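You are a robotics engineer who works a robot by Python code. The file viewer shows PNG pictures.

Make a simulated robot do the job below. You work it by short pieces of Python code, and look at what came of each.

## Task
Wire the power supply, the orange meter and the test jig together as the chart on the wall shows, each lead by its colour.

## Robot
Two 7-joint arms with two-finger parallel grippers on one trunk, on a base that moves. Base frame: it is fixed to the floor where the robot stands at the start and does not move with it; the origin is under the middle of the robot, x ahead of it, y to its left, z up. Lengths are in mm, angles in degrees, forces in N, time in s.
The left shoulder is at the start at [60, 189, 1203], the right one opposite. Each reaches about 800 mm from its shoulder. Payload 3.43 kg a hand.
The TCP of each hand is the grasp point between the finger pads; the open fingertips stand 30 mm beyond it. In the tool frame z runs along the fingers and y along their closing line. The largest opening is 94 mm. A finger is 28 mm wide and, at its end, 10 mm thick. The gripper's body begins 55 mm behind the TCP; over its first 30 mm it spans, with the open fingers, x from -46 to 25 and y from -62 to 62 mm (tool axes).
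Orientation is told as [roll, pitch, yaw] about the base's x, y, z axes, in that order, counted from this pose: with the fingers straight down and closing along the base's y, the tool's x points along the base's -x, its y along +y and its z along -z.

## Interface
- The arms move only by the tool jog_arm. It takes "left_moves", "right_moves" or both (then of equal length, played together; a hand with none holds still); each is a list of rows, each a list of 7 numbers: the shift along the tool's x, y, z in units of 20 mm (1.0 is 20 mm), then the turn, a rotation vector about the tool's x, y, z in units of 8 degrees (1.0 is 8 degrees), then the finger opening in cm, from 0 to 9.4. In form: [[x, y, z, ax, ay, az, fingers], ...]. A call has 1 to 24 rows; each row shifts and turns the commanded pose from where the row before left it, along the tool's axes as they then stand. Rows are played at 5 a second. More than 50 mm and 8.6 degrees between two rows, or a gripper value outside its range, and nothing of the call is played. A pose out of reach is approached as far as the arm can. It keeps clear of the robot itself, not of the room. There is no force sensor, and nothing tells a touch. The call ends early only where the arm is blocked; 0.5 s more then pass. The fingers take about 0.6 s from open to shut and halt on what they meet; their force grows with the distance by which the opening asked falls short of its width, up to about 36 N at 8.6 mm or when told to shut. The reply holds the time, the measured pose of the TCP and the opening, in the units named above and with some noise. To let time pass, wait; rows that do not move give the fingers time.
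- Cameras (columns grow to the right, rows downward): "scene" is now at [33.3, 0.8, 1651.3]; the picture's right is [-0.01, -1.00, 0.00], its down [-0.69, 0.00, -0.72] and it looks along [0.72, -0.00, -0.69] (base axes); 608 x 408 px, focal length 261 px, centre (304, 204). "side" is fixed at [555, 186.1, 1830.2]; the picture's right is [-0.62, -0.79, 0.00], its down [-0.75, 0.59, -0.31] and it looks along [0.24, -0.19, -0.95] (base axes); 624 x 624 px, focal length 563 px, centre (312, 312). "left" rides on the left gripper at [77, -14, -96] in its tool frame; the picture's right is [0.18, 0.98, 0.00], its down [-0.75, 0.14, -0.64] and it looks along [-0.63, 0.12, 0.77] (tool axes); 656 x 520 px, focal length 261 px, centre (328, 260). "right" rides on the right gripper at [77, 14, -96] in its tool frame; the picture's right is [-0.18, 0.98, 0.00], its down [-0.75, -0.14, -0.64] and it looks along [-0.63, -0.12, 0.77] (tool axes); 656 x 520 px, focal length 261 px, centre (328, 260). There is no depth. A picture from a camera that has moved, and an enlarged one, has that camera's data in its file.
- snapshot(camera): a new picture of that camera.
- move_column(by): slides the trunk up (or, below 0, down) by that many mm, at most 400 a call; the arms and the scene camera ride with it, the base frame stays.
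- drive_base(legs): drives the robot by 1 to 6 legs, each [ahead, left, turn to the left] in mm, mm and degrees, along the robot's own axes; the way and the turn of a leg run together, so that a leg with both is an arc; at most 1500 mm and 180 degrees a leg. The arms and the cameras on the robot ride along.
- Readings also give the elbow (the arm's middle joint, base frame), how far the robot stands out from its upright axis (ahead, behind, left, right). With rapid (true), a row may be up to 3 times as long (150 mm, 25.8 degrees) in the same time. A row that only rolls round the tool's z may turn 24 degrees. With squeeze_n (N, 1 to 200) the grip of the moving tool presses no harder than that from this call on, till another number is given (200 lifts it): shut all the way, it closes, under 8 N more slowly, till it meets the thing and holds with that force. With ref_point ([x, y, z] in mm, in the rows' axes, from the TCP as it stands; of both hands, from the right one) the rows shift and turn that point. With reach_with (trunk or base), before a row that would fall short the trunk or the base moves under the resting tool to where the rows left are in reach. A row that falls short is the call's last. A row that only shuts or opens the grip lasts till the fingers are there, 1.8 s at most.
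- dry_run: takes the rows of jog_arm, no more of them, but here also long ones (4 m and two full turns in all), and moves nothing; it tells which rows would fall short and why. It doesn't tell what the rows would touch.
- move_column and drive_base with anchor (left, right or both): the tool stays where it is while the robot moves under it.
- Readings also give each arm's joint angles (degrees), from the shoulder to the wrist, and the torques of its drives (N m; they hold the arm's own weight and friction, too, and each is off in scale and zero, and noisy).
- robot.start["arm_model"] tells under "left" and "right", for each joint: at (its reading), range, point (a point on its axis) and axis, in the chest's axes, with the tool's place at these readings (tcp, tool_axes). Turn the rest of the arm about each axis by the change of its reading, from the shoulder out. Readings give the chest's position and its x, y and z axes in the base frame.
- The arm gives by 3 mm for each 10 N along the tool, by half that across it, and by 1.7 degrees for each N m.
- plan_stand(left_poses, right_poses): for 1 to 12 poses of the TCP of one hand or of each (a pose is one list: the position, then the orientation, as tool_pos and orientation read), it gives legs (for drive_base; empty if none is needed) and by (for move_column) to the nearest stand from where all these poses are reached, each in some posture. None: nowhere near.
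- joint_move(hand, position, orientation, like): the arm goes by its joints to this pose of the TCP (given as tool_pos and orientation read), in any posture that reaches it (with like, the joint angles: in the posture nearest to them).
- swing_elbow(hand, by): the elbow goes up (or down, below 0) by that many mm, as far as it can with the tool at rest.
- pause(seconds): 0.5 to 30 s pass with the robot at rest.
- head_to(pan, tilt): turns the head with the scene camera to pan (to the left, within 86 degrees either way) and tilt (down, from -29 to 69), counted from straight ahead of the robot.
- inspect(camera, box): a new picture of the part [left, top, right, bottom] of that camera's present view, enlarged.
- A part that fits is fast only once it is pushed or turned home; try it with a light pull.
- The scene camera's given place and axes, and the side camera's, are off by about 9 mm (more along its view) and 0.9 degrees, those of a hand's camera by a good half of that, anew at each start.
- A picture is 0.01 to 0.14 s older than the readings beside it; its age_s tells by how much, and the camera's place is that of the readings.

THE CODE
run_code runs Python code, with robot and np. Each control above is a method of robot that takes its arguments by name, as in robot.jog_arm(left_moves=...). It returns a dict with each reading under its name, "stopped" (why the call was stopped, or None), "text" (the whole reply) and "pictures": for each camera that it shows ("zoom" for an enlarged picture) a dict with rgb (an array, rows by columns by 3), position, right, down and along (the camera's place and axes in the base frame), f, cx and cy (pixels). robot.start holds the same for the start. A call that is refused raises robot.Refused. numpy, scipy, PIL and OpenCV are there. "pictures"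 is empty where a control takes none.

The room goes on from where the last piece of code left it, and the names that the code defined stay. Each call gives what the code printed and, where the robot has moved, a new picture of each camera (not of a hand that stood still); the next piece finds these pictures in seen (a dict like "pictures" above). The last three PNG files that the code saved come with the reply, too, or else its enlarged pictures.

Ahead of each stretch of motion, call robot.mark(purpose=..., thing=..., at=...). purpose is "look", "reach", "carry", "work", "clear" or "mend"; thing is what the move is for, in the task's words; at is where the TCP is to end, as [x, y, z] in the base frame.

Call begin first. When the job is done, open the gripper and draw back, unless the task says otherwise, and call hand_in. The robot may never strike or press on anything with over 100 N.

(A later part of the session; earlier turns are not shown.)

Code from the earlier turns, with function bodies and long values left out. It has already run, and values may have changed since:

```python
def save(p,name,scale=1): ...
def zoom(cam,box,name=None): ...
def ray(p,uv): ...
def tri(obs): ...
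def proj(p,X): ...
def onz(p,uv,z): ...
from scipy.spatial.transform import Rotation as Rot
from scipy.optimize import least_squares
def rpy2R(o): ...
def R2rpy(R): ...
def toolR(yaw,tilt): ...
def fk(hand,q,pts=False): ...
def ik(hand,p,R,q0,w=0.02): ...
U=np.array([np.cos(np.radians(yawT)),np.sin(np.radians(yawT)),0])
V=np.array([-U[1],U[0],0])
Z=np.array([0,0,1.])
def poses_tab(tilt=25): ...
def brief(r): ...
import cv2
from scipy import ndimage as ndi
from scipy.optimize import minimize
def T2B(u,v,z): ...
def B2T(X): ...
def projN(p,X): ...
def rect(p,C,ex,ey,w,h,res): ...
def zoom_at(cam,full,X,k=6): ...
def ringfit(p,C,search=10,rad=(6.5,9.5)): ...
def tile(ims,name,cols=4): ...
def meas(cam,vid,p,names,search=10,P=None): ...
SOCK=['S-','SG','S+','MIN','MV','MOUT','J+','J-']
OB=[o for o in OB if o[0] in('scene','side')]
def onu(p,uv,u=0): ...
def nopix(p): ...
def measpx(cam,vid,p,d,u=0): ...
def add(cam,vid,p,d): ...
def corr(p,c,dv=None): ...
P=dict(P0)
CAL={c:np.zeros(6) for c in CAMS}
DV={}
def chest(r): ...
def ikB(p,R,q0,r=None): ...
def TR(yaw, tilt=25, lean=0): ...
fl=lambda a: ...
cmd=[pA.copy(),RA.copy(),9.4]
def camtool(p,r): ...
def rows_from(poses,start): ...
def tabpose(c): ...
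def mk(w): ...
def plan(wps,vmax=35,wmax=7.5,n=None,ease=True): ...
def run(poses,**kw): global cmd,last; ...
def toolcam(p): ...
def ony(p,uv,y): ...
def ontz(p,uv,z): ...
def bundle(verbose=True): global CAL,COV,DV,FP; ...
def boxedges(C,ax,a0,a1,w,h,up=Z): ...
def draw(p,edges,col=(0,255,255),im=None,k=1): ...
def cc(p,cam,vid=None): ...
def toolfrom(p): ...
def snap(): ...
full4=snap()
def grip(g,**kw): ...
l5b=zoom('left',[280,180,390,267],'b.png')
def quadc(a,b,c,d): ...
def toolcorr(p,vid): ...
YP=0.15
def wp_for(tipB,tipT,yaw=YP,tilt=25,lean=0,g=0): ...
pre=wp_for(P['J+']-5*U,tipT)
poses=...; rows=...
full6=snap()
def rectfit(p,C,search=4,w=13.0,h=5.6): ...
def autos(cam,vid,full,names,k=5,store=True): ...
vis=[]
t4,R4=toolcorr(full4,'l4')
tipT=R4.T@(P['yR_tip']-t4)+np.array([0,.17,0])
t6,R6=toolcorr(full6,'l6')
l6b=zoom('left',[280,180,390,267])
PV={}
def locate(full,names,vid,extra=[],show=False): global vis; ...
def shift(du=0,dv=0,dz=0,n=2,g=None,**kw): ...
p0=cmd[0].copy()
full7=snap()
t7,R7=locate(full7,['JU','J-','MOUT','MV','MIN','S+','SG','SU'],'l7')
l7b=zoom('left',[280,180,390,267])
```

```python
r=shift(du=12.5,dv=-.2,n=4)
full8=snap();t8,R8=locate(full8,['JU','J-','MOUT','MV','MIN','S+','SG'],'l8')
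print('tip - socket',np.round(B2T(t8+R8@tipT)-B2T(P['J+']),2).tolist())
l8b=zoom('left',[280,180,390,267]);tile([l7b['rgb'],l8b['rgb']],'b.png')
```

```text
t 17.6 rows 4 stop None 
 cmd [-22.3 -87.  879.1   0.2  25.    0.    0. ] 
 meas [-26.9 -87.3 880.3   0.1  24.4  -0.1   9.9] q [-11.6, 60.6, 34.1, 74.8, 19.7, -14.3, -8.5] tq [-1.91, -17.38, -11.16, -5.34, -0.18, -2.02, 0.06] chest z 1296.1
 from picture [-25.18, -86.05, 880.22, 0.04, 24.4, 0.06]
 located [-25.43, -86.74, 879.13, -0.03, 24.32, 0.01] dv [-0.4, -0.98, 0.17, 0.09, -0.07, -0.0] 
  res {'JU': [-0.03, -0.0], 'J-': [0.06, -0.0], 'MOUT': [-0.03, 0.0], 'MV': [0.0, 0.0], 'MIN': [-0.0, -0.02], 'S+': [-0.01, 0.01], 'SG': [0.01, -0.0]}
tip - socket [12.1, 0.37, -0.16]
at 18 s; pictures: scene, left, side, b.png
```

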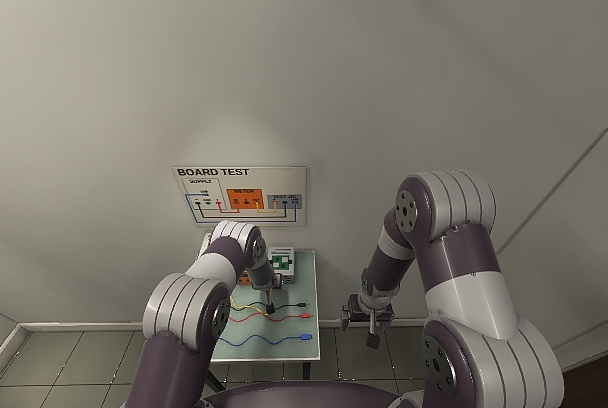

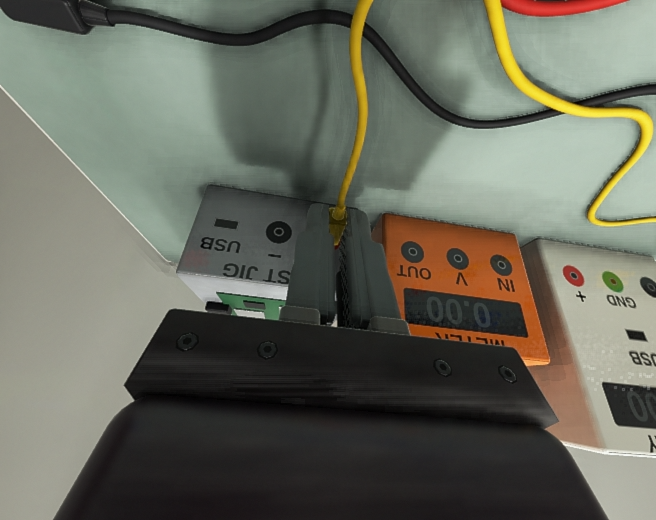

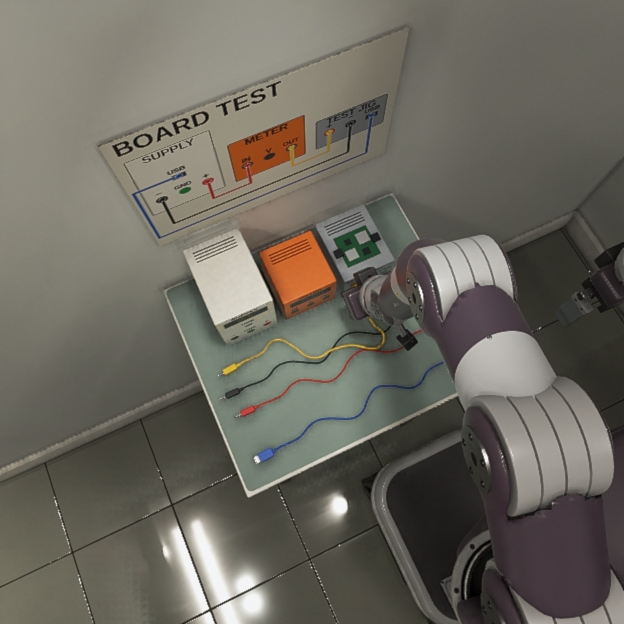

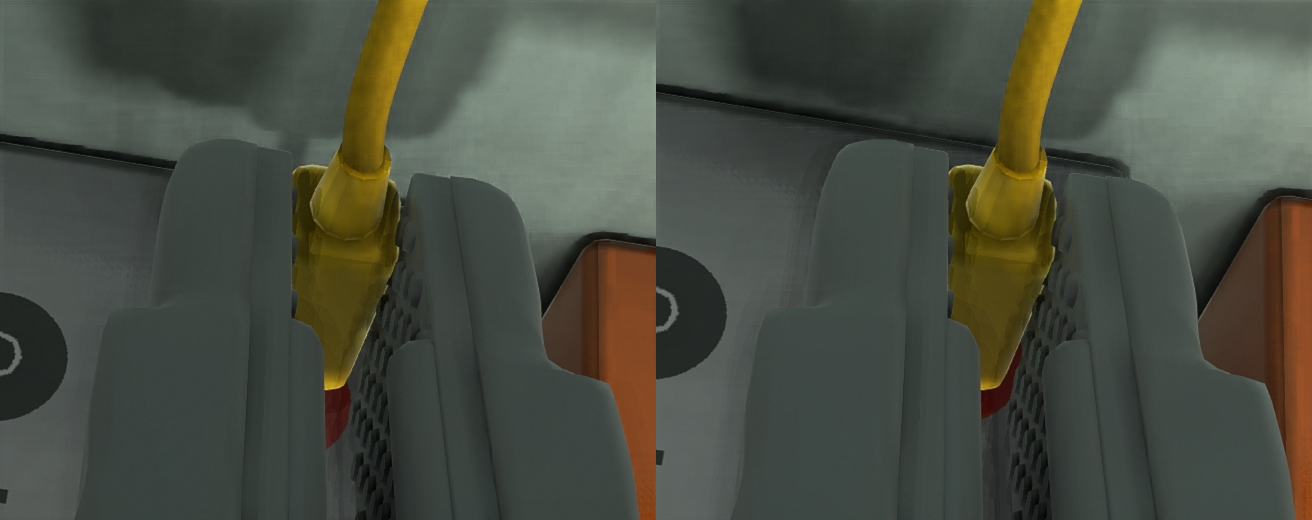

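```python
r=shift(du=4.5,n=2)
full9=snap();t9,R9=locate(full9,['JU','J-','MOUT','MV','MIN','S+','SG'],'l9')
print('tip - socket',np.round(B2T(t9+R9@tipT)-B2T(P['J+']),2).tolist())
l9b=zoom('left',[280,180,390,267]);tile([l8b['rgb'],l9b['rgb']],'b.png')
```

```text
t 18.3 rows 2 stop None 
 cmd [-17.8 -87.  879.1   0.2  25.    0.    0. ] 
 meas [-23.3 -87.4 879.3  -0.   24.   -0.1   9.9] q [-11.5, 61.3, 33.2, 74.4, 20.7, -13.3, -9.6] tq [-1.17, -18.74, -13.51, -7.21, -0.23, -2.92, 0.06] chest z 1295.7
 from picture [-23.68, -86.6, 880.03, -0.0, 23.94, -0.05]
 located [-23.47, -86.78, 879.33, -0.02, 23.9, 0.03] dv [-0.2, -0.5, 0.48, 0.03, 0.02, 0.08] 
  res {'JU': [-0.01, 0.01], 'J-': [0.03, -0.02], 'MOUT': [-0.02, 0.01], 'MV': [0.0, -0.01], 'MIN': [-0.01, -0.01], 'S+': [-0.0, 0.02], 'SG': [0.01, -0.0]}
tip - socket [13.83, 0.35, -0.27]
at 18 s; pictures: scene, side, b.png
```

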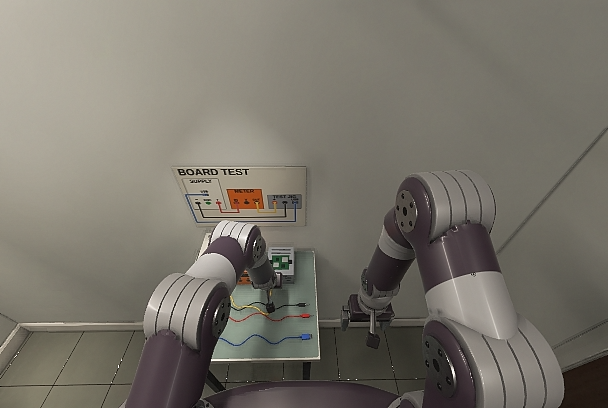

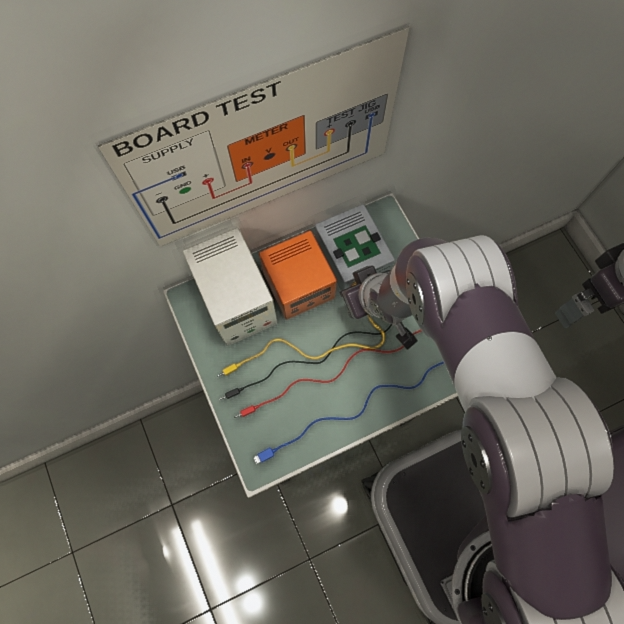

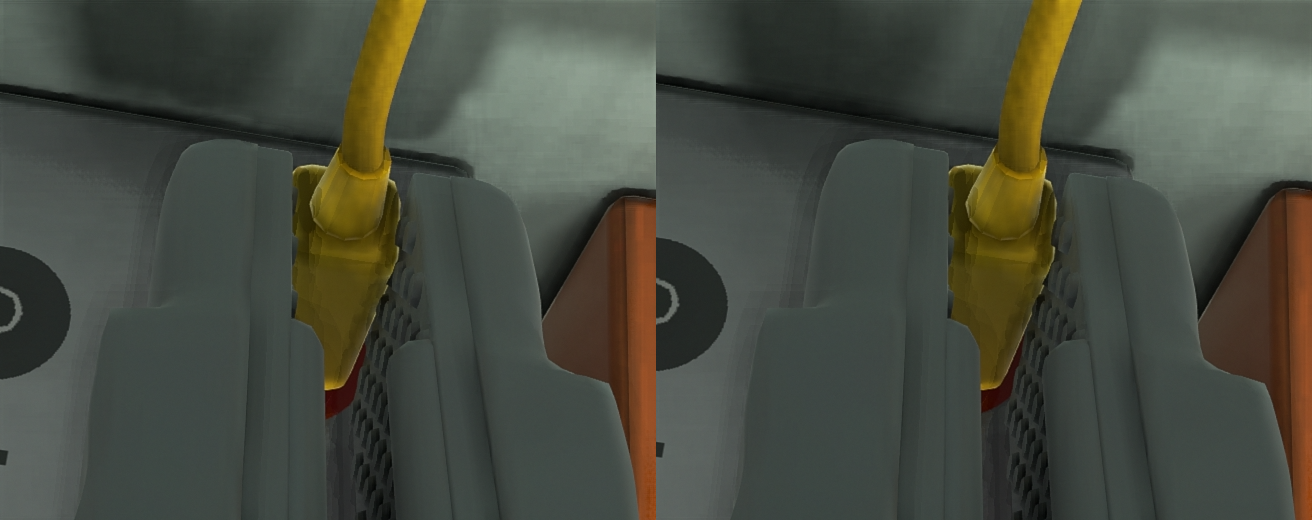

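```python
r=shift(du=2.5,n=1)
full10=snap();t10,R10=locate(full10,['JU','J-','MOUT','MV','MIN','S+','SG'],'l10')
print('tip - socket',np.round(B2T(t10+R10@tipT)-B2T(P['J+']),2).tolist())
l10b=zoom('left',[280,180,390,267]);tile([l9b['rgb'],l10b['rgb']],'b.png')
```

```text
t 18.7 rows 1 stop None 
 cmd [-15.3 -87.  879.1   0.2  25.    0.    0. ] 
 meas [-23.2 -87.5 879.4   0.2  23.9  -0.1   9.9] q [-11.4, 61.5, 32.8, 74.4, 21.1, -12.9, -10.1] tq [-0.87, -19.64, -15.6, -8.93, -0.3, -3.54, 0.07] chest z 1295.4
 from picture [-24.01, -86.04, 880.4, 0.07, 23.81, 0.01]
 located [-23.44, -86.83, 879.44, -0.0, 23.77, 0.01] dv [-0.67, -0.62, 0.84, 0.05, -0.06, 0.04] 
  res {'JU': [-0.03, -0.01], 'J-': [0.07, -0.01], 'MOUT': [-0.01, 0.01], 'MV': [0.0, 0.02], 'MIN': [-0.04, -0.03], 'S+': [0.01, 0.01], 'SG': [0.01, -0.0]}
tip - socket [13.79, 0.3, -0.25]
at 19 s; pictures: scene, side, b.png
```

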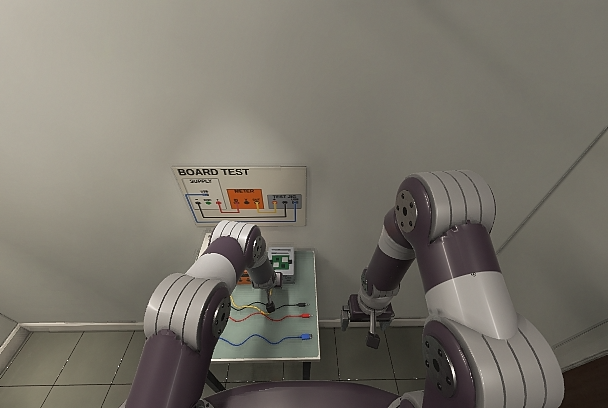

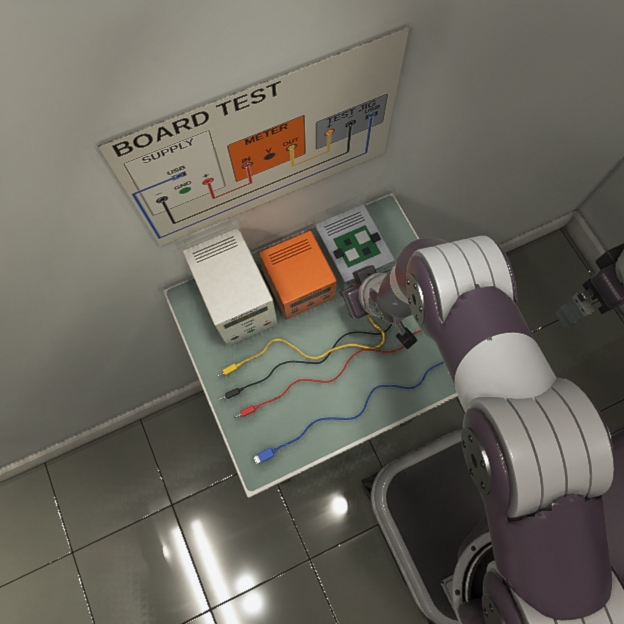

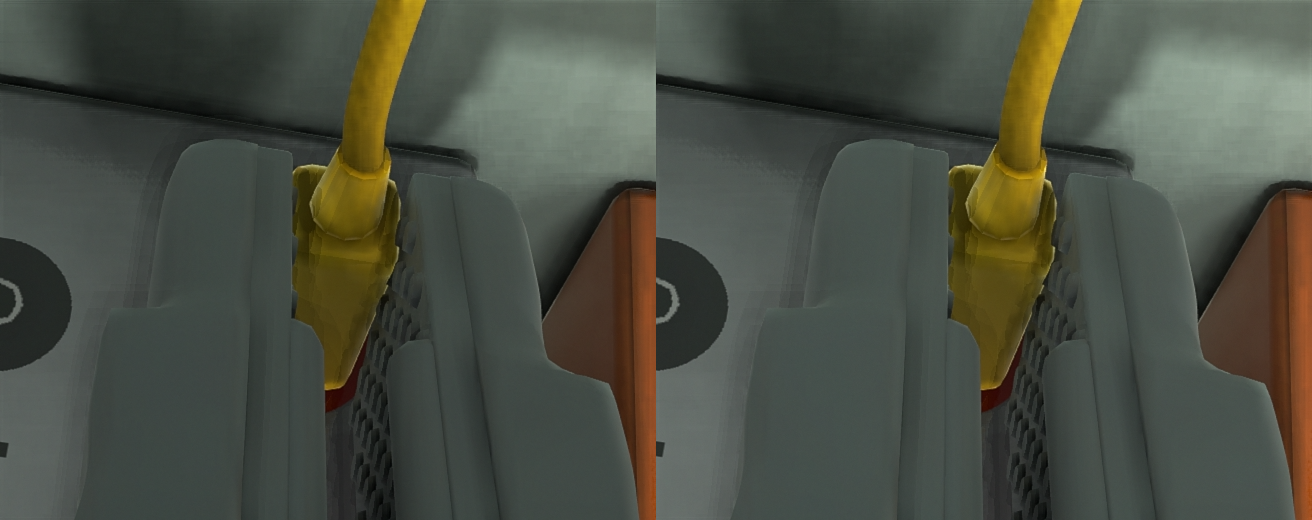

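```python
r=shift(du=-11.3,n=3)
full11=snap();t11,R11=locate(full11,['JU','J-','MOUT','MV','MIN','S+','SG'],'l11')
print('tip - socket',np.round(B2T(t11+R11@tipT)-B2T(P['J+']),2).tolist())
sY=zoom('side',[200,300,410,440],'a.png')
sYL=zoom('side',[195,320,299,424],'b.png')
```

```text
t 19.8 rows 3 stop None 
 cmd [-26.6 -87.  879.1   0.2  25.    0.    0. ] 
 meas [-23.7 -87.5 878.8   0.1  24.9   0.    9.9] q [-11.7, 60.3, 34.7, 74.9, 19.1, -15.3, -7.8] tq [-2.67, -14.3, -6.88, -1.06, -0.24, -0.25, 0.17] chest z 1296.1
 from picture [-24.22, -86.29, 879.0, 0.08, 24.8, 0.01]
 located [-23.91, -86.82, 878.78, 0.01, 24.8, 0.02] dv [-0.42, -0.12, 0.3, 0.01, -0.06, 0.04] 
  res {'JU': [-0.01, -0.01], 'J-': [0.02, -0.02], 'MOUT': [-0.01, 0.02], 'MV': [-0.01, 0.02], 'MIN': [-0.0, -0.01], 'S+': [0.0, 0.01], 'SG': [0.0, -0.02]}
tip - socket [13.87, 0.32, -0.15]
at 20 s; pictures: scene, side, a.png, b.png
```

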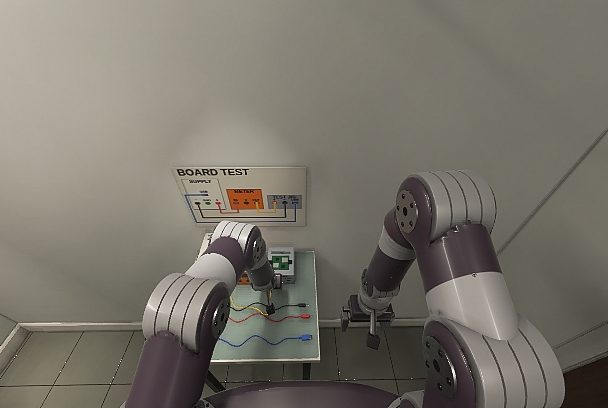

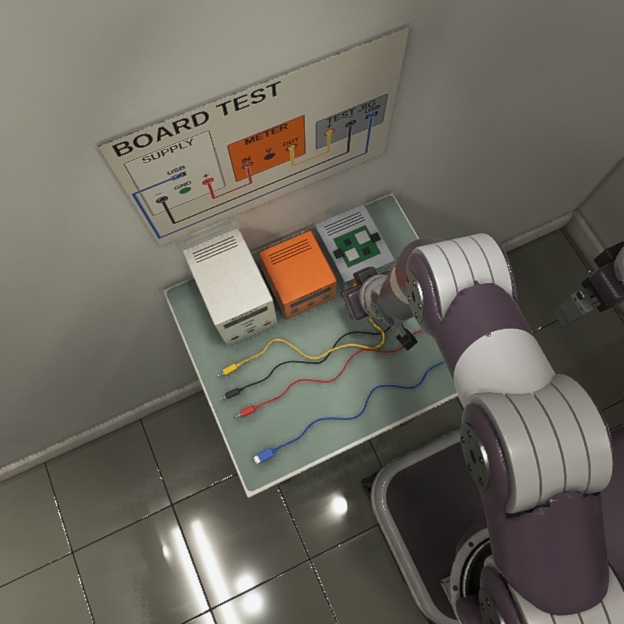

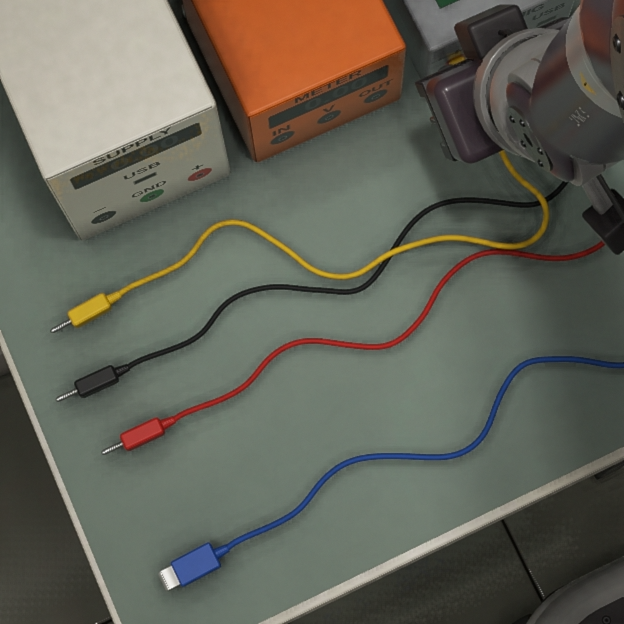

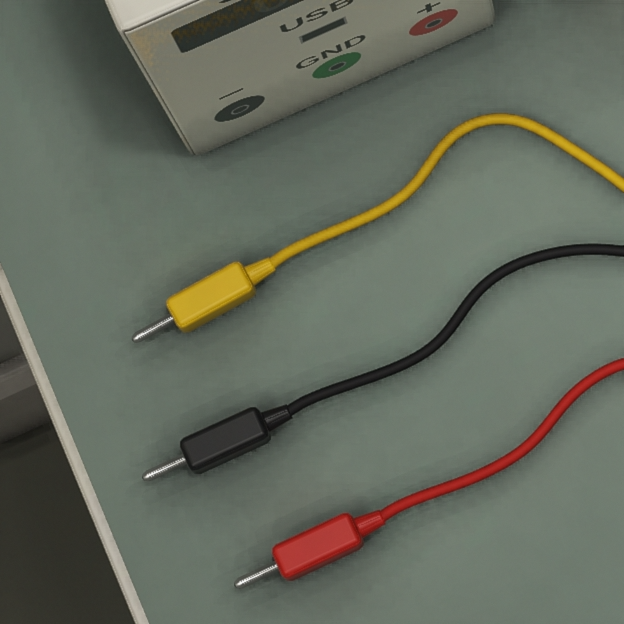

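```python
ZP=825.2
def sideplug(z,tip,rel,zz=None):
    q=cc(z,'side');a=onz(q,tip,zz or ZP);b=onz(q,rel,zz or ZP);d=B2T(a)-B2T(b)
    print(np.round(B2T(a),1),np.round(B2T(b),1),'yaw',round(np.degrees(np.arctan2(d[1],d[0])),1),'len',round(np.linalg.norm(d),1));return a,b
yt,yr=sideplug(sYL,(134,339),(273,264));sideplug(sYL,(143,477),(289,411));sideplug(sYL,(235,584),(382,516))
for n in('yL','kL','rL'): print(n,B2T(P[n+'_tip']),B2T(P[n+'_rel']))
robot.mark(purpose='clear',thing='yellow lead, right plug',at=fl(T2B(-42,-85,905)))
r=grip(2.0)
robot.mark(purpose='reach',thing='yellow lead, left plug',at=fl(T2B(-47.5,169,855)))
poses,rows=plan([(-38,-86,900,0,25,0,2.0),(-72,-20,922,25,25,0,2.4),(-72,110,915,72,25,2,2.9),(-55,160,885,91,25,3,2.9)],vmax=35)
print(len(rows),robot.dry_run(left_moves=rows)['text'])
print(np.array([tabpose(p) for p in poses]))
print(B2T(T2B(-55,160,885)+TR(91,25,3)@np.array([0,0,-100])))
```

```text
[-42.3 211.2 825.2] [-38.6 163.9 825.2] yaw 94.4 len 47.5
[-82.5 224.4 825.2] [-82.5 177.  825.2] yaw 89.9 len 47.5
[-123.6  211.5  825.2] [-123.5  163.9  825.2] yaw 90.1 len 47.6
yL [-41.6 211.1 825.1] [-41.1 163.5 825.1]
kL [-83.4 224.6 825.1] [-82.6 176.8 825. ]
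rL [-124.1  211.5  825. ] [-123.8  163.6  825.1]
t 20.5 rows 1 stop None 
 cmd [-26.6 -87.  879.1   0.2  25.    0.    2. ] 
 meas [-26.9 -87.3 878.9   0.1  24.9   0.   19.6] q [-11.8, 60.0, 35.0, 75.2, 19.0, -15.5, -7.5] tq [-2.02, -14.25, -7.65, -1.79, -0.17, -0.6, 0.11] chest z 1295.5
16 every row is in reach
[[-31.9 -86.7 889.9   0.   25.    0.    2. ]
 [-43.9 -83.3 905.1   0.8  25.   -0.    2. ]
 [-56.1 -68.7 913.6   6.2  25.    0.    2.1]
 [-66.2 -47.3 919.3  14.5  25.    0.    2.2]
 [-71.7 -25.4 921.9  23.   25.    0.    2.4]
 [-72.   -7.2 921.9  29.7  25.    0.    2.5]
 [-72.   11.1 921.6  36.3  25.    0.2   2.6]
 [-72.   29.6 921.   43.   25.    0.5   2.7]
 [-72.   48.1 920.1  49.6  25.    0.8   2.7]
 [-72.   66.7 919.   56.2  25.    1.1   2.8]
 [-72.   85.1 917.5  62.9  25.    1.5   2.9]
 [-72.  103.2 915.8  69.5  25.    1.9   2.9]
 [-70.8 121.  912.   76.1  25.    2.2   2.9]
 [-64.9 138.4 901.7  82.7  25.    2.5   2.9]
 [-57.6 154.3 889.5  88.8  25.    2.9   2.9]
 [-55.  160.  885.   91.   25.    3.    2.9]]
[-49.5 117.8 975.5]
at 21 s; pictures: scene, left, side
```

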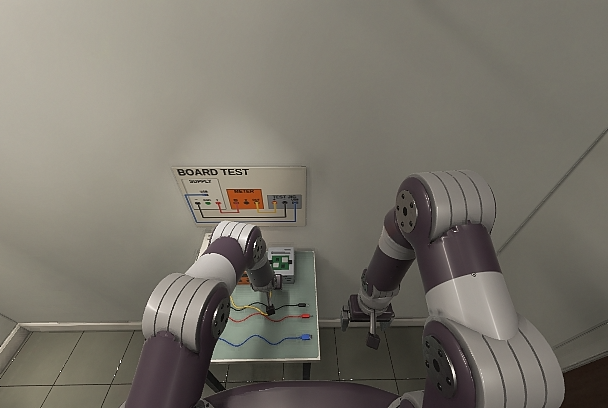

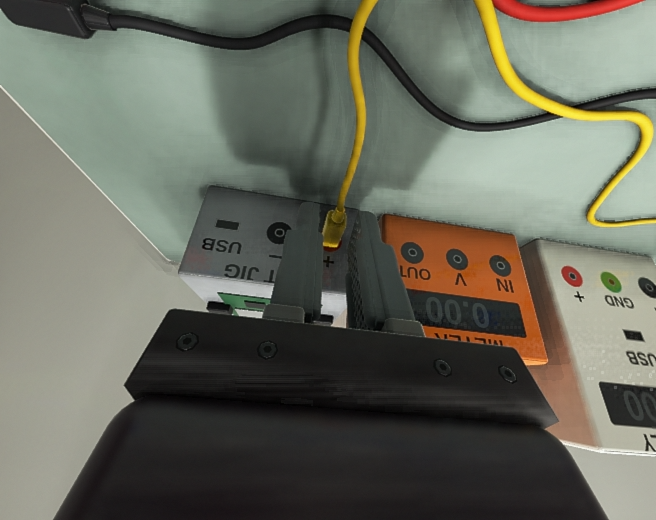

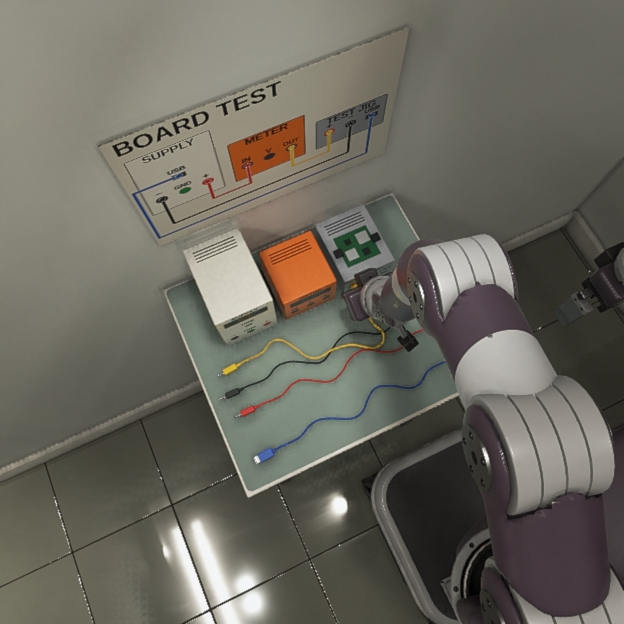

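```python
poses,rows=plan([(-38,-86,900,0,25,0,2.0),(-72,-20,922,25,25,0,2.4),(-72,110,915,72,25,-2,3.1),(-54,162,885,89,25,-3,3.2)],vmax=35)
print(len(rows),robot.dry_run(left_moves=rows)['text'])
r=run(poses);full12=snap()
l12a=zoom('left',[270,130,410,241],'a.png')
sJ=zoom('side',[300,240,404,344],'b.png')
sH=zoom('side',[180,270,320,410],'c.png')
```

```text
16 every row is in reach
t 24.3 rows 16 stop None 
 cmd [-54.  162.  885.   89.   25.   -3.    3.2] 
 meas [-53.1 160.9 884.6  89.1  24.9  -3.1  31.9] q [11.8, 75.0, 7.7, 81.4, 105.8, -24.7, -31.2] tq [-2.02, -15.95, -8.7, -2.46, -0.34, -0.6, 0.17] chest z 1295.0
 from picture [-53.59, 163.01, 885.76, 88.95, 24.87, -2.95]
at 24 s; pictures: scene, left, side, a.png, b.png, c.png
```

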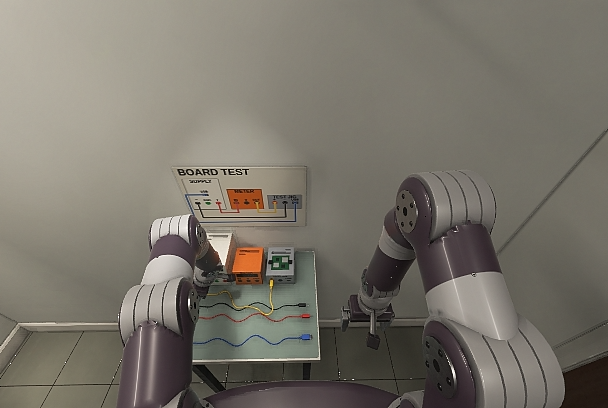

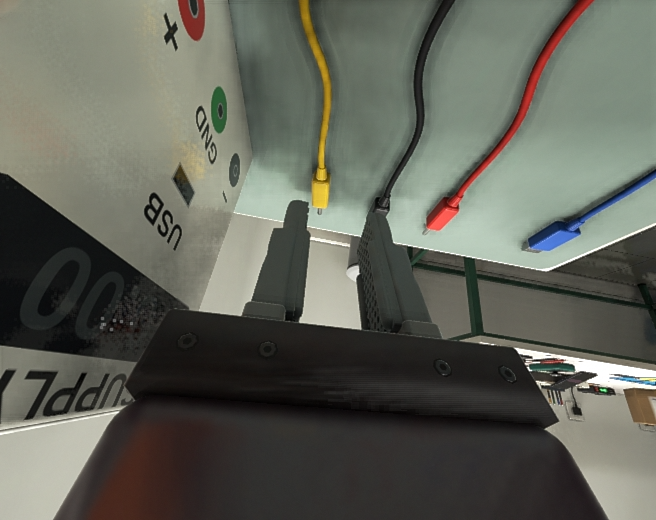

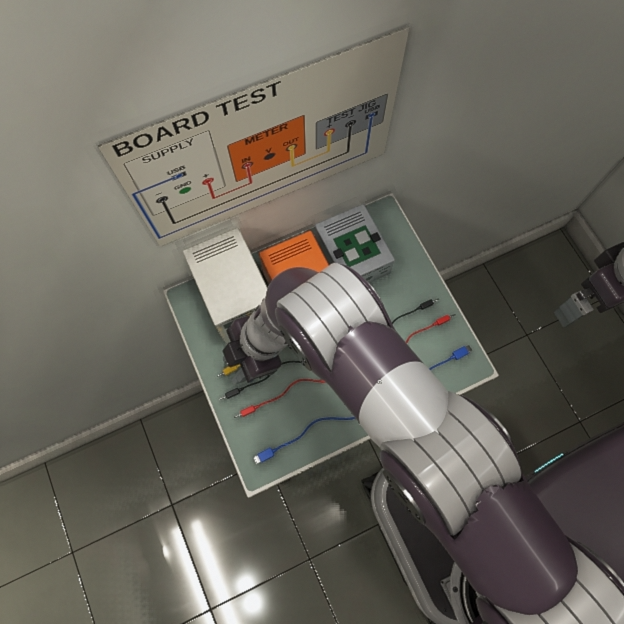

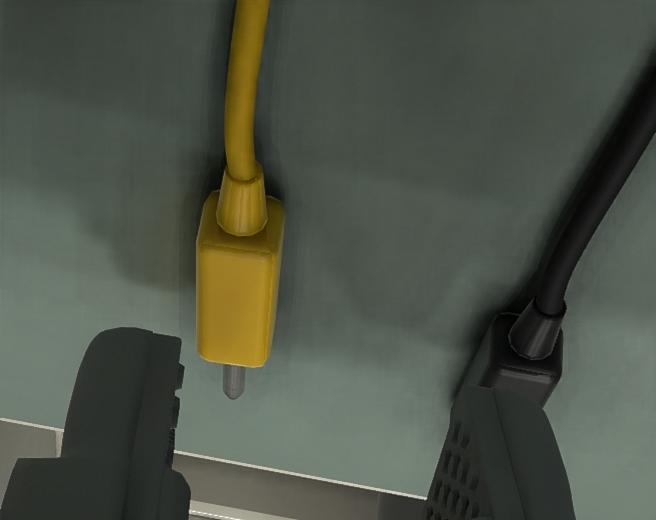

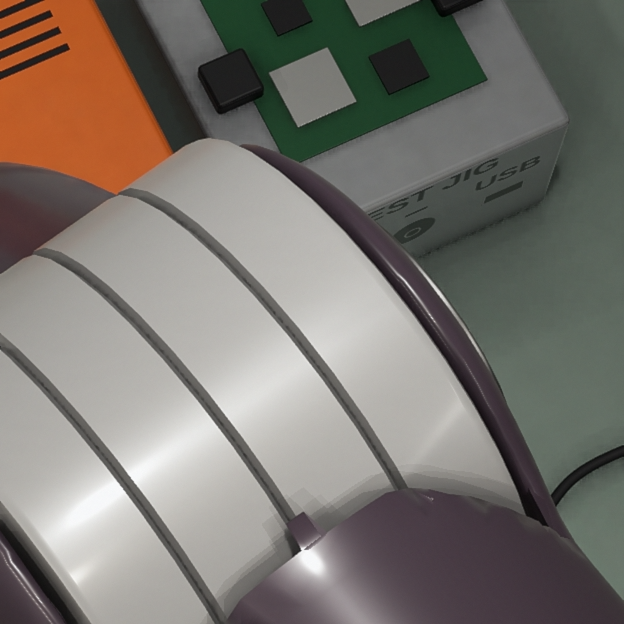

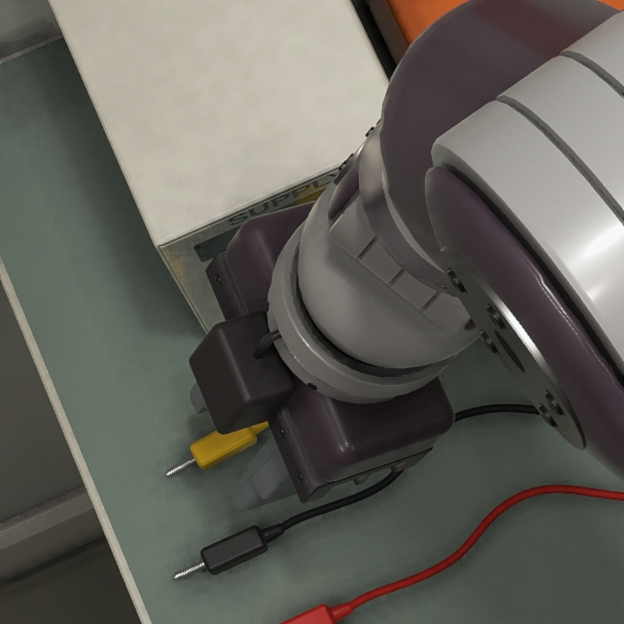

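```python
l12b=zoom('left',[400,170,590,321],'a.png')
cJ=zoom('scene',[225,240,326,308],'b.png')
ex=[('left','l12',nopix(l12a),'kL_rel',np.array((549,304.)))]
t12,R12=locate(full12,['SG','S-','SU'],'l12',ex,show=True)
def handplug(z,vid,tip,rel,zz=None):
    q=cc(z,'left',vid);a=onz(q,tip,zz or ZP);b=onz(q,rel,zz or ZP);d=B2T(a)-B2T(b)
    print(np.round(B2T(a),1),np.round(B2T(b),1),'yaw',round(np.degrees(np.arctan2(d[1],d[0])),1),'len',round(np.linalg.norm(d),1));return a,b
yt,yr=handplug(l12a,'l12',(234,395),(243,168))
for c_ in((22,-48,-55),(-22,-48,-55),(-22,-48,-100),(22,-48,-100)): print(B2T(t12+R12@np.array(c_)))
```

```text
located [-52.87, 162.66, 885.23, 88.97, 25.03, -2.78] dv [-0.73, -1.16, -0.14, -0.18, 0.07, 0.12] 
  res {'SG': [0.01, 0.07], 'S-': [0.01, 0.0], 'SU': [-0.03, -0.1], 'kL_rel': [0.01, 0.01]}
[-42.6 211.6 825.2] [-38.2 163.4 825.2] yaw 95.2 len 48.4
[ -7.7 118.6 928. ]
[ -7.9 158.5 946.6]
[-10.2 139.5 987.4]
[-10.   99.6 968.8]
at 24 s; pictures: a.png, b.png, v.png
```

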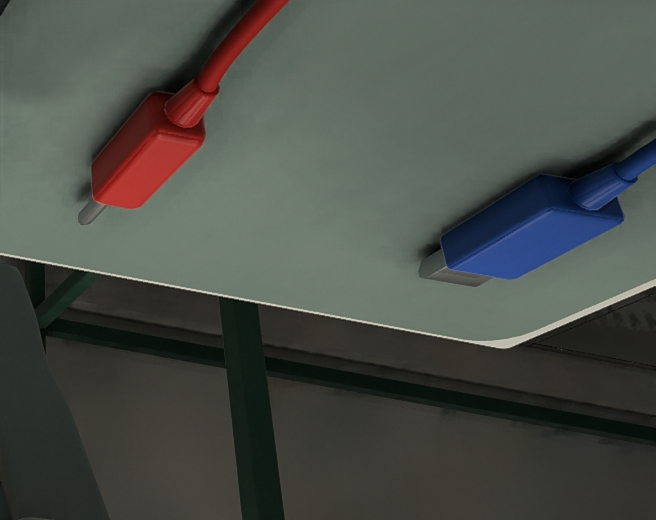

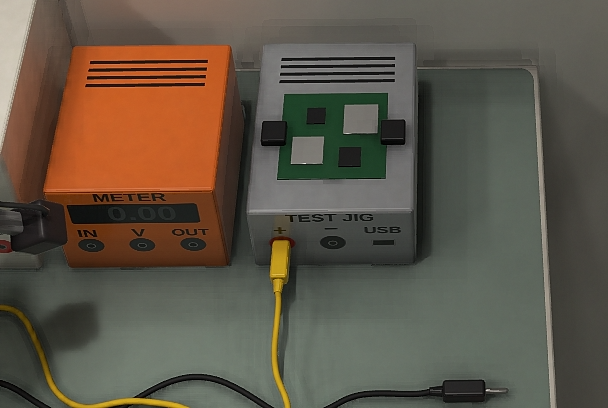

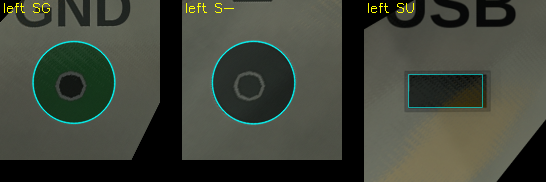

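```python
poses,rows=plan([(-49.5,166,868,89,25,-3,3.2),(-48.3,168.9,855.0,89,25,-3,3.2)],vmax=12)
r=run(poses);full13=snap()
l13b=zoom('left',[280,180,390,267],'a.png')
t13,R13=locate(full13,['SG','S-','SU'],'l13',show=True)
```

```text
t 25.4 rows 4 stop None 
 cmd [-48.3 168.9 855.   89.   25.   -3.    3.2] 
 meas [-48.4 169.7 855.8  89.   25.1  -2.9  31.9] q [12.5, 81.6, 6.0, 75.3, 107.6, -24.9, -34.0] tq [-2.34, -16.46, -7.72, -2.24, -0.31, -0.49, 0.15] chest z 1295.0
 from picture [-48.55, 169.84, 856.13, 88.9, 24.9, -2.89]
 located [-47.37, 169.78, 855.42, 88.79, 24.8, -3.12] dv [-0.65, -0.52, 0.15, 0.15, -0.18, -0.14] 
  res {'SG': [-0.04, -0.02], 'S-': [-0.03, 0.0], 'SU': [0.07, 0.02]}
at 25 s; pictures: scene, left, side, a.png, v.png
```

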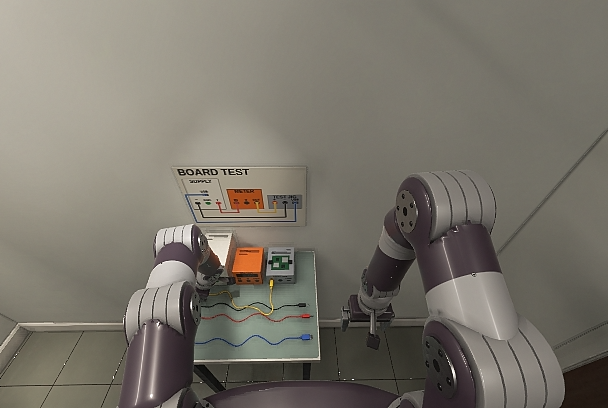

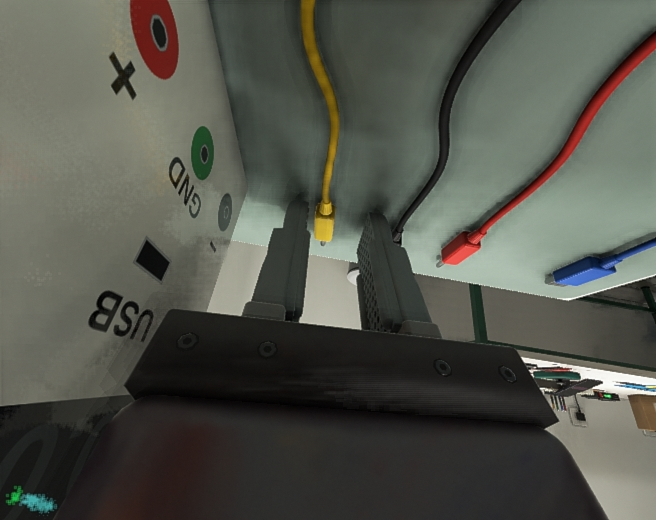

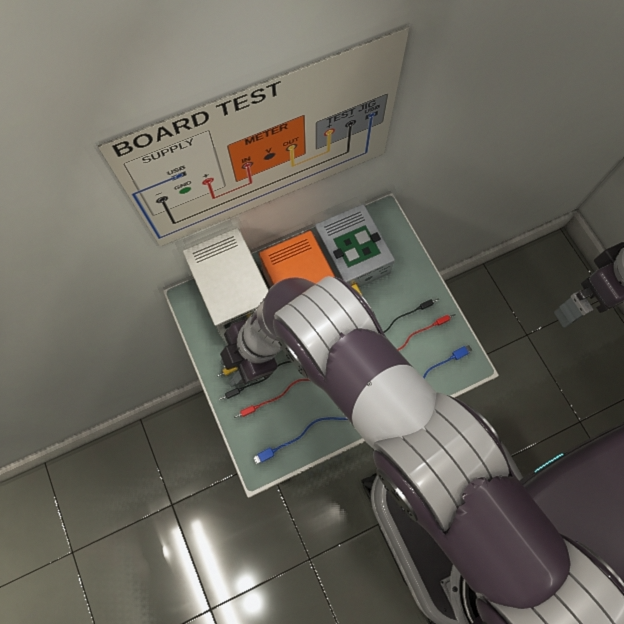

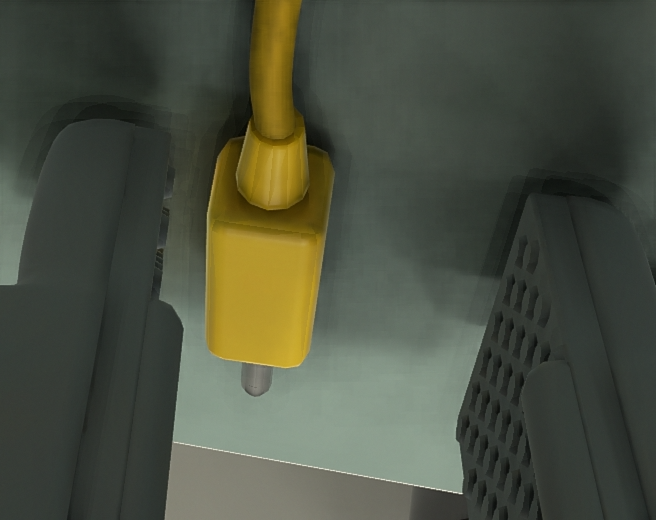

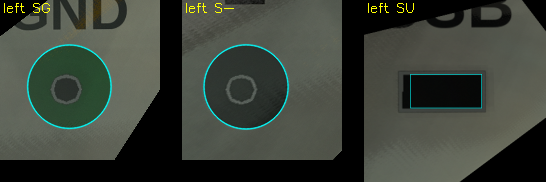

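```python
handplug(l13b,'l13',(256.5,390),(276,120))
r=run([[cmd[0],cmd[1],2.1],[cmd[0],cmd[1],1.3],[cmd[0],cmd[1],0]])
r=grip(0) if r['left_finger_gap']>11.5 else r
full14=snap()
l14b=zoom('left',[280,180,390,267]);tile([l5b['rgb'],l14b['rgb']],'b.png')
t14,R14=locate(full14,['SG','S-','S+'],'l14',show=True)
```

```text
[-42.3 210.6 825.2] [-38.1 162.8 825.2] yaw 94.9 len 48.0
t 27.0 rows 3 stop None 
 cmd [-48.3 168.9 855.   89.   25.   -3.    0. ] 
 meas [-48.3 169.7 856.1  88.9  24.7  -2.9   9.7] q [12.6, 81.6, 5.9, 75.4, 107.9, -24.7, -34.5] tq [-2.34, -15.43, -8.23, -2.28, -0.27, -0.56, 0.17] chest z 1294.9
 from picture [-48.03, 171.21, 855.51, 88.81, 24.73, -2.85]
 located [-47.16, 169.86, 856.0, 88.83, 24.71, -2.89] dv [-0.72, -0.22, -1.49, 0.03, 0.0, -0.04] 
  res {'SG': [-0.01, -0.02], 'S-': [0.01, 0.01], 'S+': [-0.01, 0.0]}
at 27 s; pictures: scene, left, side, b.png, v.png
```

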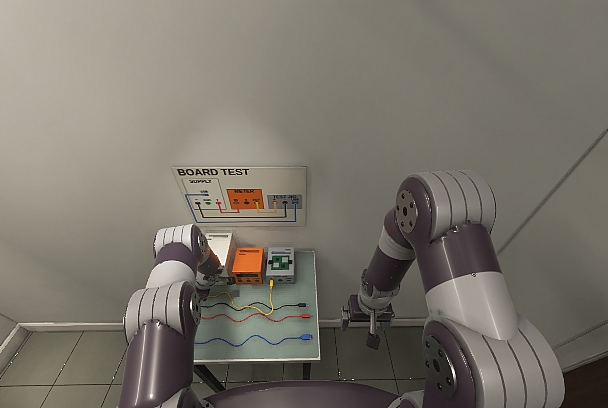

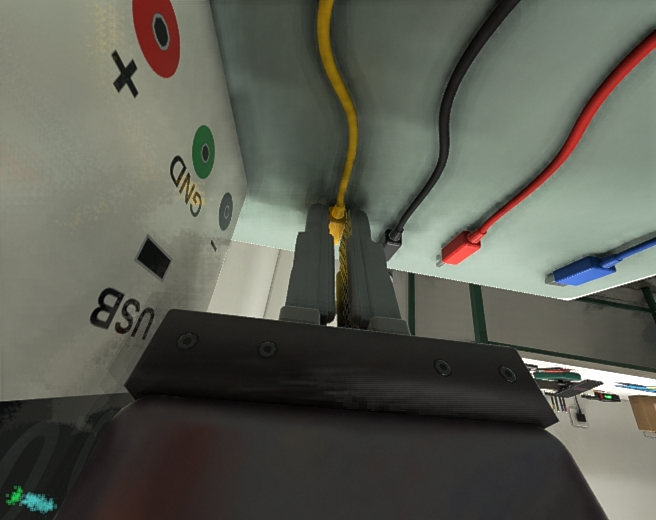

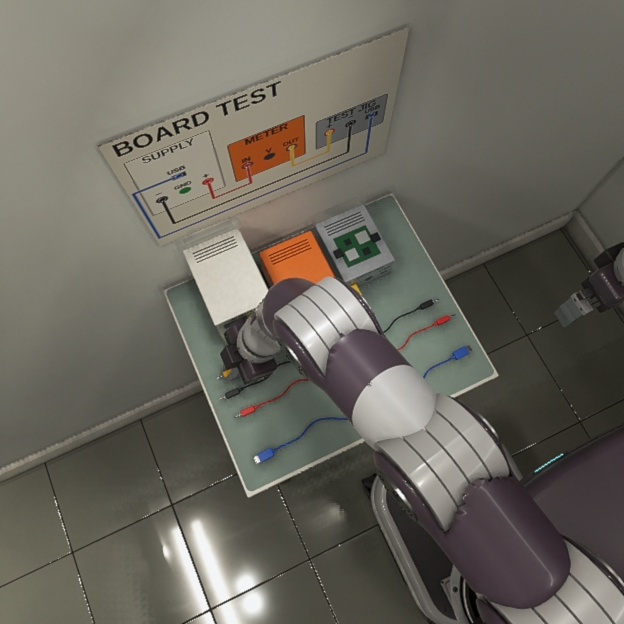

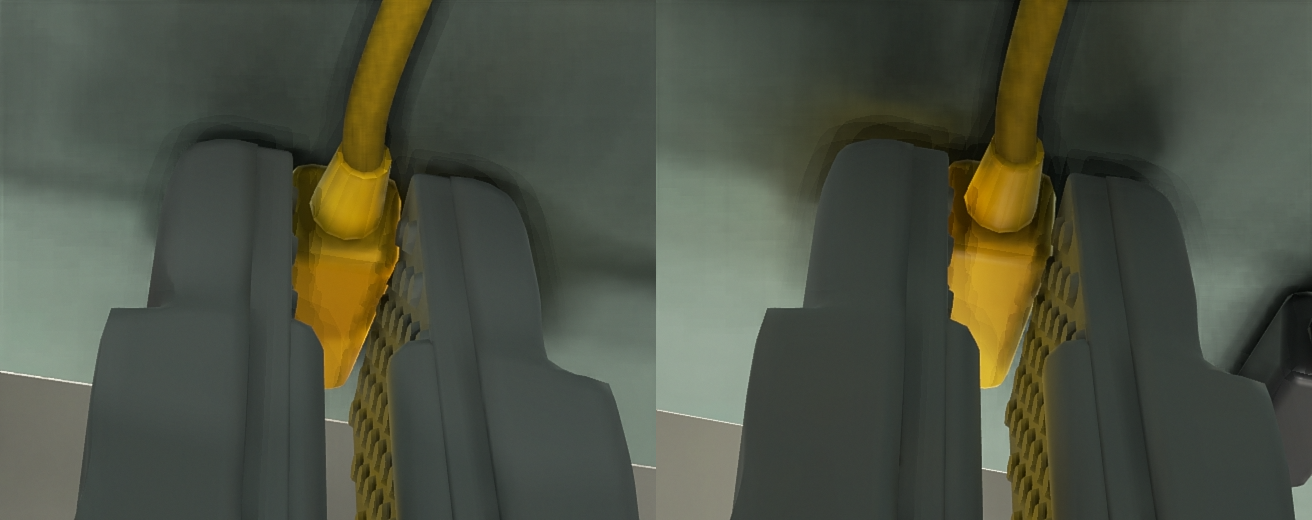

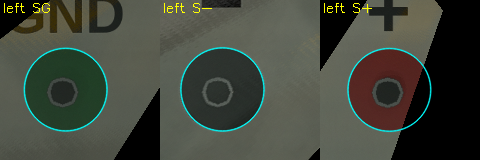

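```python
def crops(ps,box,k=3,name='a.png',step=20):
    ims=[]
    for p in ps:
        im=p['rgb'][box[1]:box[3],box[0]:box[2]].astype(np.float32)
        im=(255*(im/max(1,np.percentile(im,99.5))).clip(0,1)**.7).astype(np.uint8)
        im=cv2.resize(im,None,fx=k,fy=k,interpolation=cv2.INTER_CUBIC)
        for x in range((box[0]//step+1)*step,box[2],step):
            for y in range((box[1]//step+1)*step,box[3],step): cv2.drawMarker(im,((x-box[0])*k,(y-box[1])*k),(0,255,255),cv2.MARKER_CROSS,5,1)
            cv2.putText(im,str(x),((x-box[0])*k-12,10),0,.38,(0,255,255),1)
        for y in range((box[1]//step+1)*step,box[3],step): cv2.putText(im,str(y),(0,(y-box[1])*k+4),0,.38,(0,255,255),1)
        ims.append(im)
    tile(ims,name,len(ims))
crops([l5b,l6b,l14b],(270,125,420,410))
s14=zoom('side',[180,330,284,434],'b.png')
```

```text
at 27 s; pictures: a.png, b.png
```

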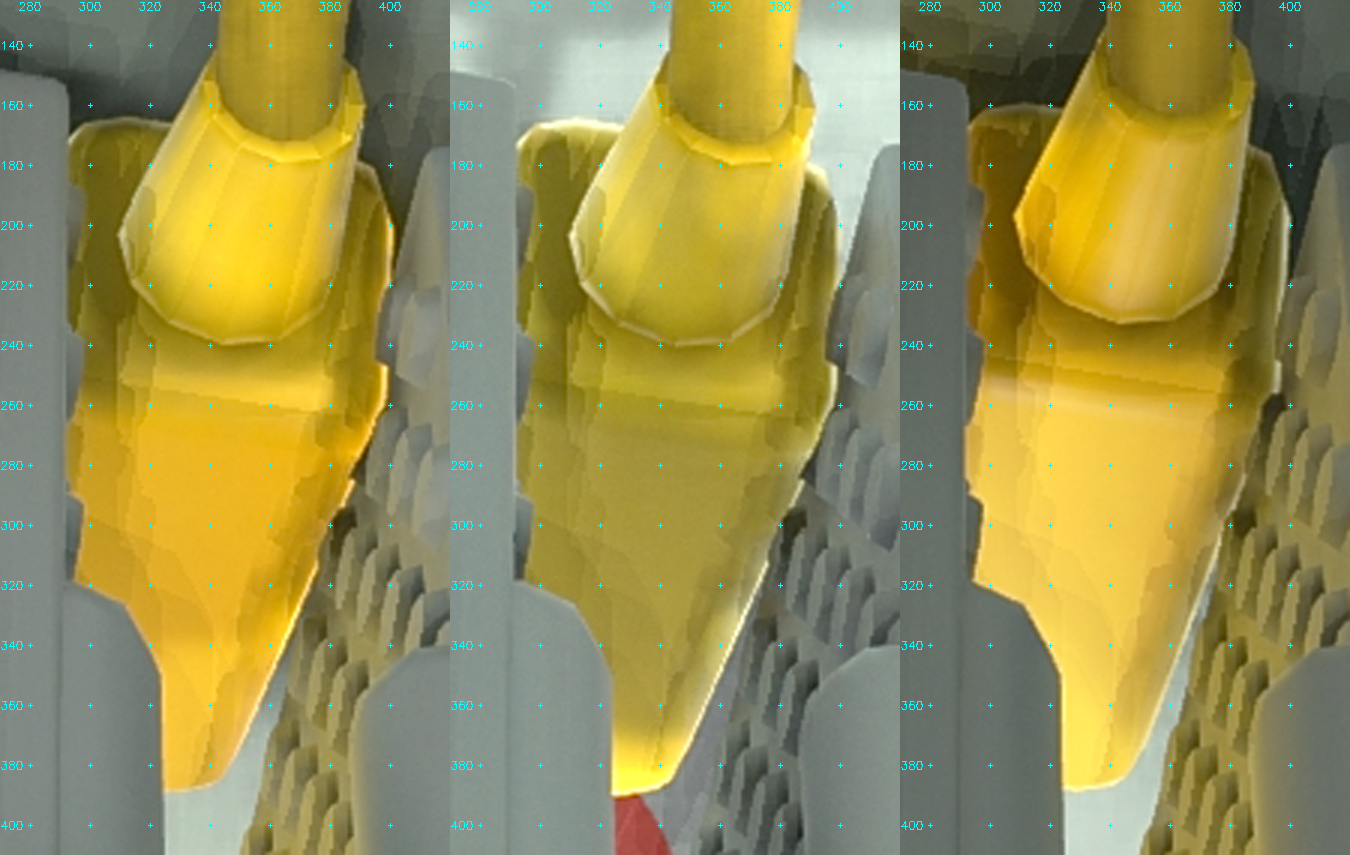

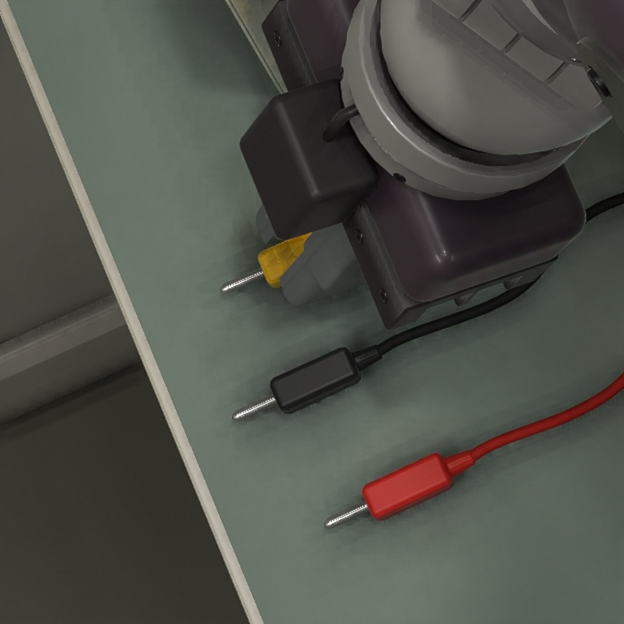

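```python
tipT0=tipT.copy()
ax0=np.array([-np.cos(np.radians(25)),0,np.sin(np.radians(25))]);up0=np.array([-np.sin(np.radians(25)),0,-np.cos(np.radians(25))]);ey=np.array([0,1.,0])
def heldfit(drear,dfront,dalong,tip0=None,feats=((-39.3,0,3.6),(-15,4,5))):
    tip0=tipT0 if tip0 is None else tip0
    pc=toolcam(l5b);F=[tip0+ax0*a+ey*b+up0*c for a,b,c in feats]
    def tf(x):
        Rr=Rot.from_rotvec(np.radians(x[2])*np.cross(ax0,up0)+np.radians(x[3])*np.cross(ax0,ey)).as_matrix()
        return Rr,tip0+ax0*dalong+ey*x[0]+up0*x[1]
    def res(x):
        Rr,t=tf(x);return np.concatenate([proj(pc,t+Rr@(f-tip0))-proj(pc,f)-d for f,d in zip(F,(drear,dfront))])
    x=least_squares(res,np.zeros(4)).x;print('tip dy,dup',np.round(x[:2],2).tolist(),'pitch up, yaw left',np.round(x[2:],2).tolist())
    return tf(x)[1],x
a=onz(cc(s14,'side'),(221,291),825.6);k_=onz(cc(s14,'side'),(233,417),ZP);print(B2T(a),B2T(k_),R14.T@(a-t14))
dal=(R14.T@(a+0.3*V-t14)-tipT0)@ax0;print('along',dal)
tipT,x=heldfit((-1.5,-7),(2.5,0),dal);print(tipT)
pre=wp_for(P['MOUT']-5*U,tipT,yaw=YP-0.5,tilt=24.3);print(pre)
robot.mark(purpose='carry',thing='yellow lead, to meter OUT',at=fl(T2B(*wp_for(P['MOUT']+14*U,tipT)[:3])))
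poses,rows=plan([(-56,163,876,87,25,-3,0),(-70,100,890,60,25,-1,0),(-66,10,886,18,24.5,0,0),(pre[0]-9,pre[1]+3,pre[2]+1,2,24.3,0,0),pre],vmax=28)
print(len(rows),robot.dry_run(left_moves=rows)['text'])
print(np.array([np.r_[tabpose(p)[:6],B2T(p[0]+p[1]@tipT),max(B2T(p[0]+p[1]@np.array(c_))[0] for c_ in((22,-48,-55),(-22,-48,-55),(-46,-25,-70)))] for p in poses]))
```

```text
[-45.4 213.4 825.6] [-82.5 224.4 825.2] [-26.9   0.7  45.8]
along 1.39464542154083
tip dy,dup [0.71, -0.09] pitch up, yaw left [2.2, 1.03]
[-27.4   1.2  45.3]
[-44.1 -31.6 879.4  -0.3  24.3   0.    0. ]
15 every row is in reach
[[-51.6 167.1 864.7  88.4  25.   -3.  -50.  211.  835.2  -6.9]
 [-58.1 159.2 878.6  85.6  25.   -3.  -54.4 203.1 849.1 -13.6]
 [-63.3 144.7 884.3  79.6  25.   -2.5 -55.2 188.  854.8 -19.2]
 [-67.4 126.5 888.   71.7  25.   -1.8 -53.8 168.4 858.5 -24.6]
 [-69.7 108.  889.8  63.5  25.   -1.2 -50.6 147.6 860.3 -29.3]
 [-70.   91.8 890.   56.3  25.   -0.9 -46.2 128.9 860.5 -32.6]
 [-69.7  76.8 889.7  49.3  24.9  -0.6 -41.7 110.7 860.2 -36. ]
 [-69.3  62.  889.2  42.2  24.9  -0.4 -37.4  92.3 859.6 -39.6]
 [-68.6  47.3 888.4  35.2  24.8  -0.2 -33.4  73.5 858.8 -43.6]
 [-67.7  32.5 887.5  28.2  24.6  -0.1 -29.6  54.2 857.8 -44.8]
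 [-66.6  17.1 886.5  21.1  24.5  -0.  -26.2  34.  856.7 -45.7]
 [-64.6  -0.1 885.   13.9  24.4   0.  -22.5  11.6 855.1 -46.1]
 [-59.1 -19.4 882.2   6.4  24.3   0.  -15.9 -13.3 852.3 -43.4]
 [-50.4 -29.9 880.    1.   24.3   0.   -6.8 -28.  850.  -36.9]
 [-44.1 -31.6 879.4  -0.3  24.3   0.   -0.5 -30.6 849.4 -31.2]]
at 27 s; pictures: scene, side
```

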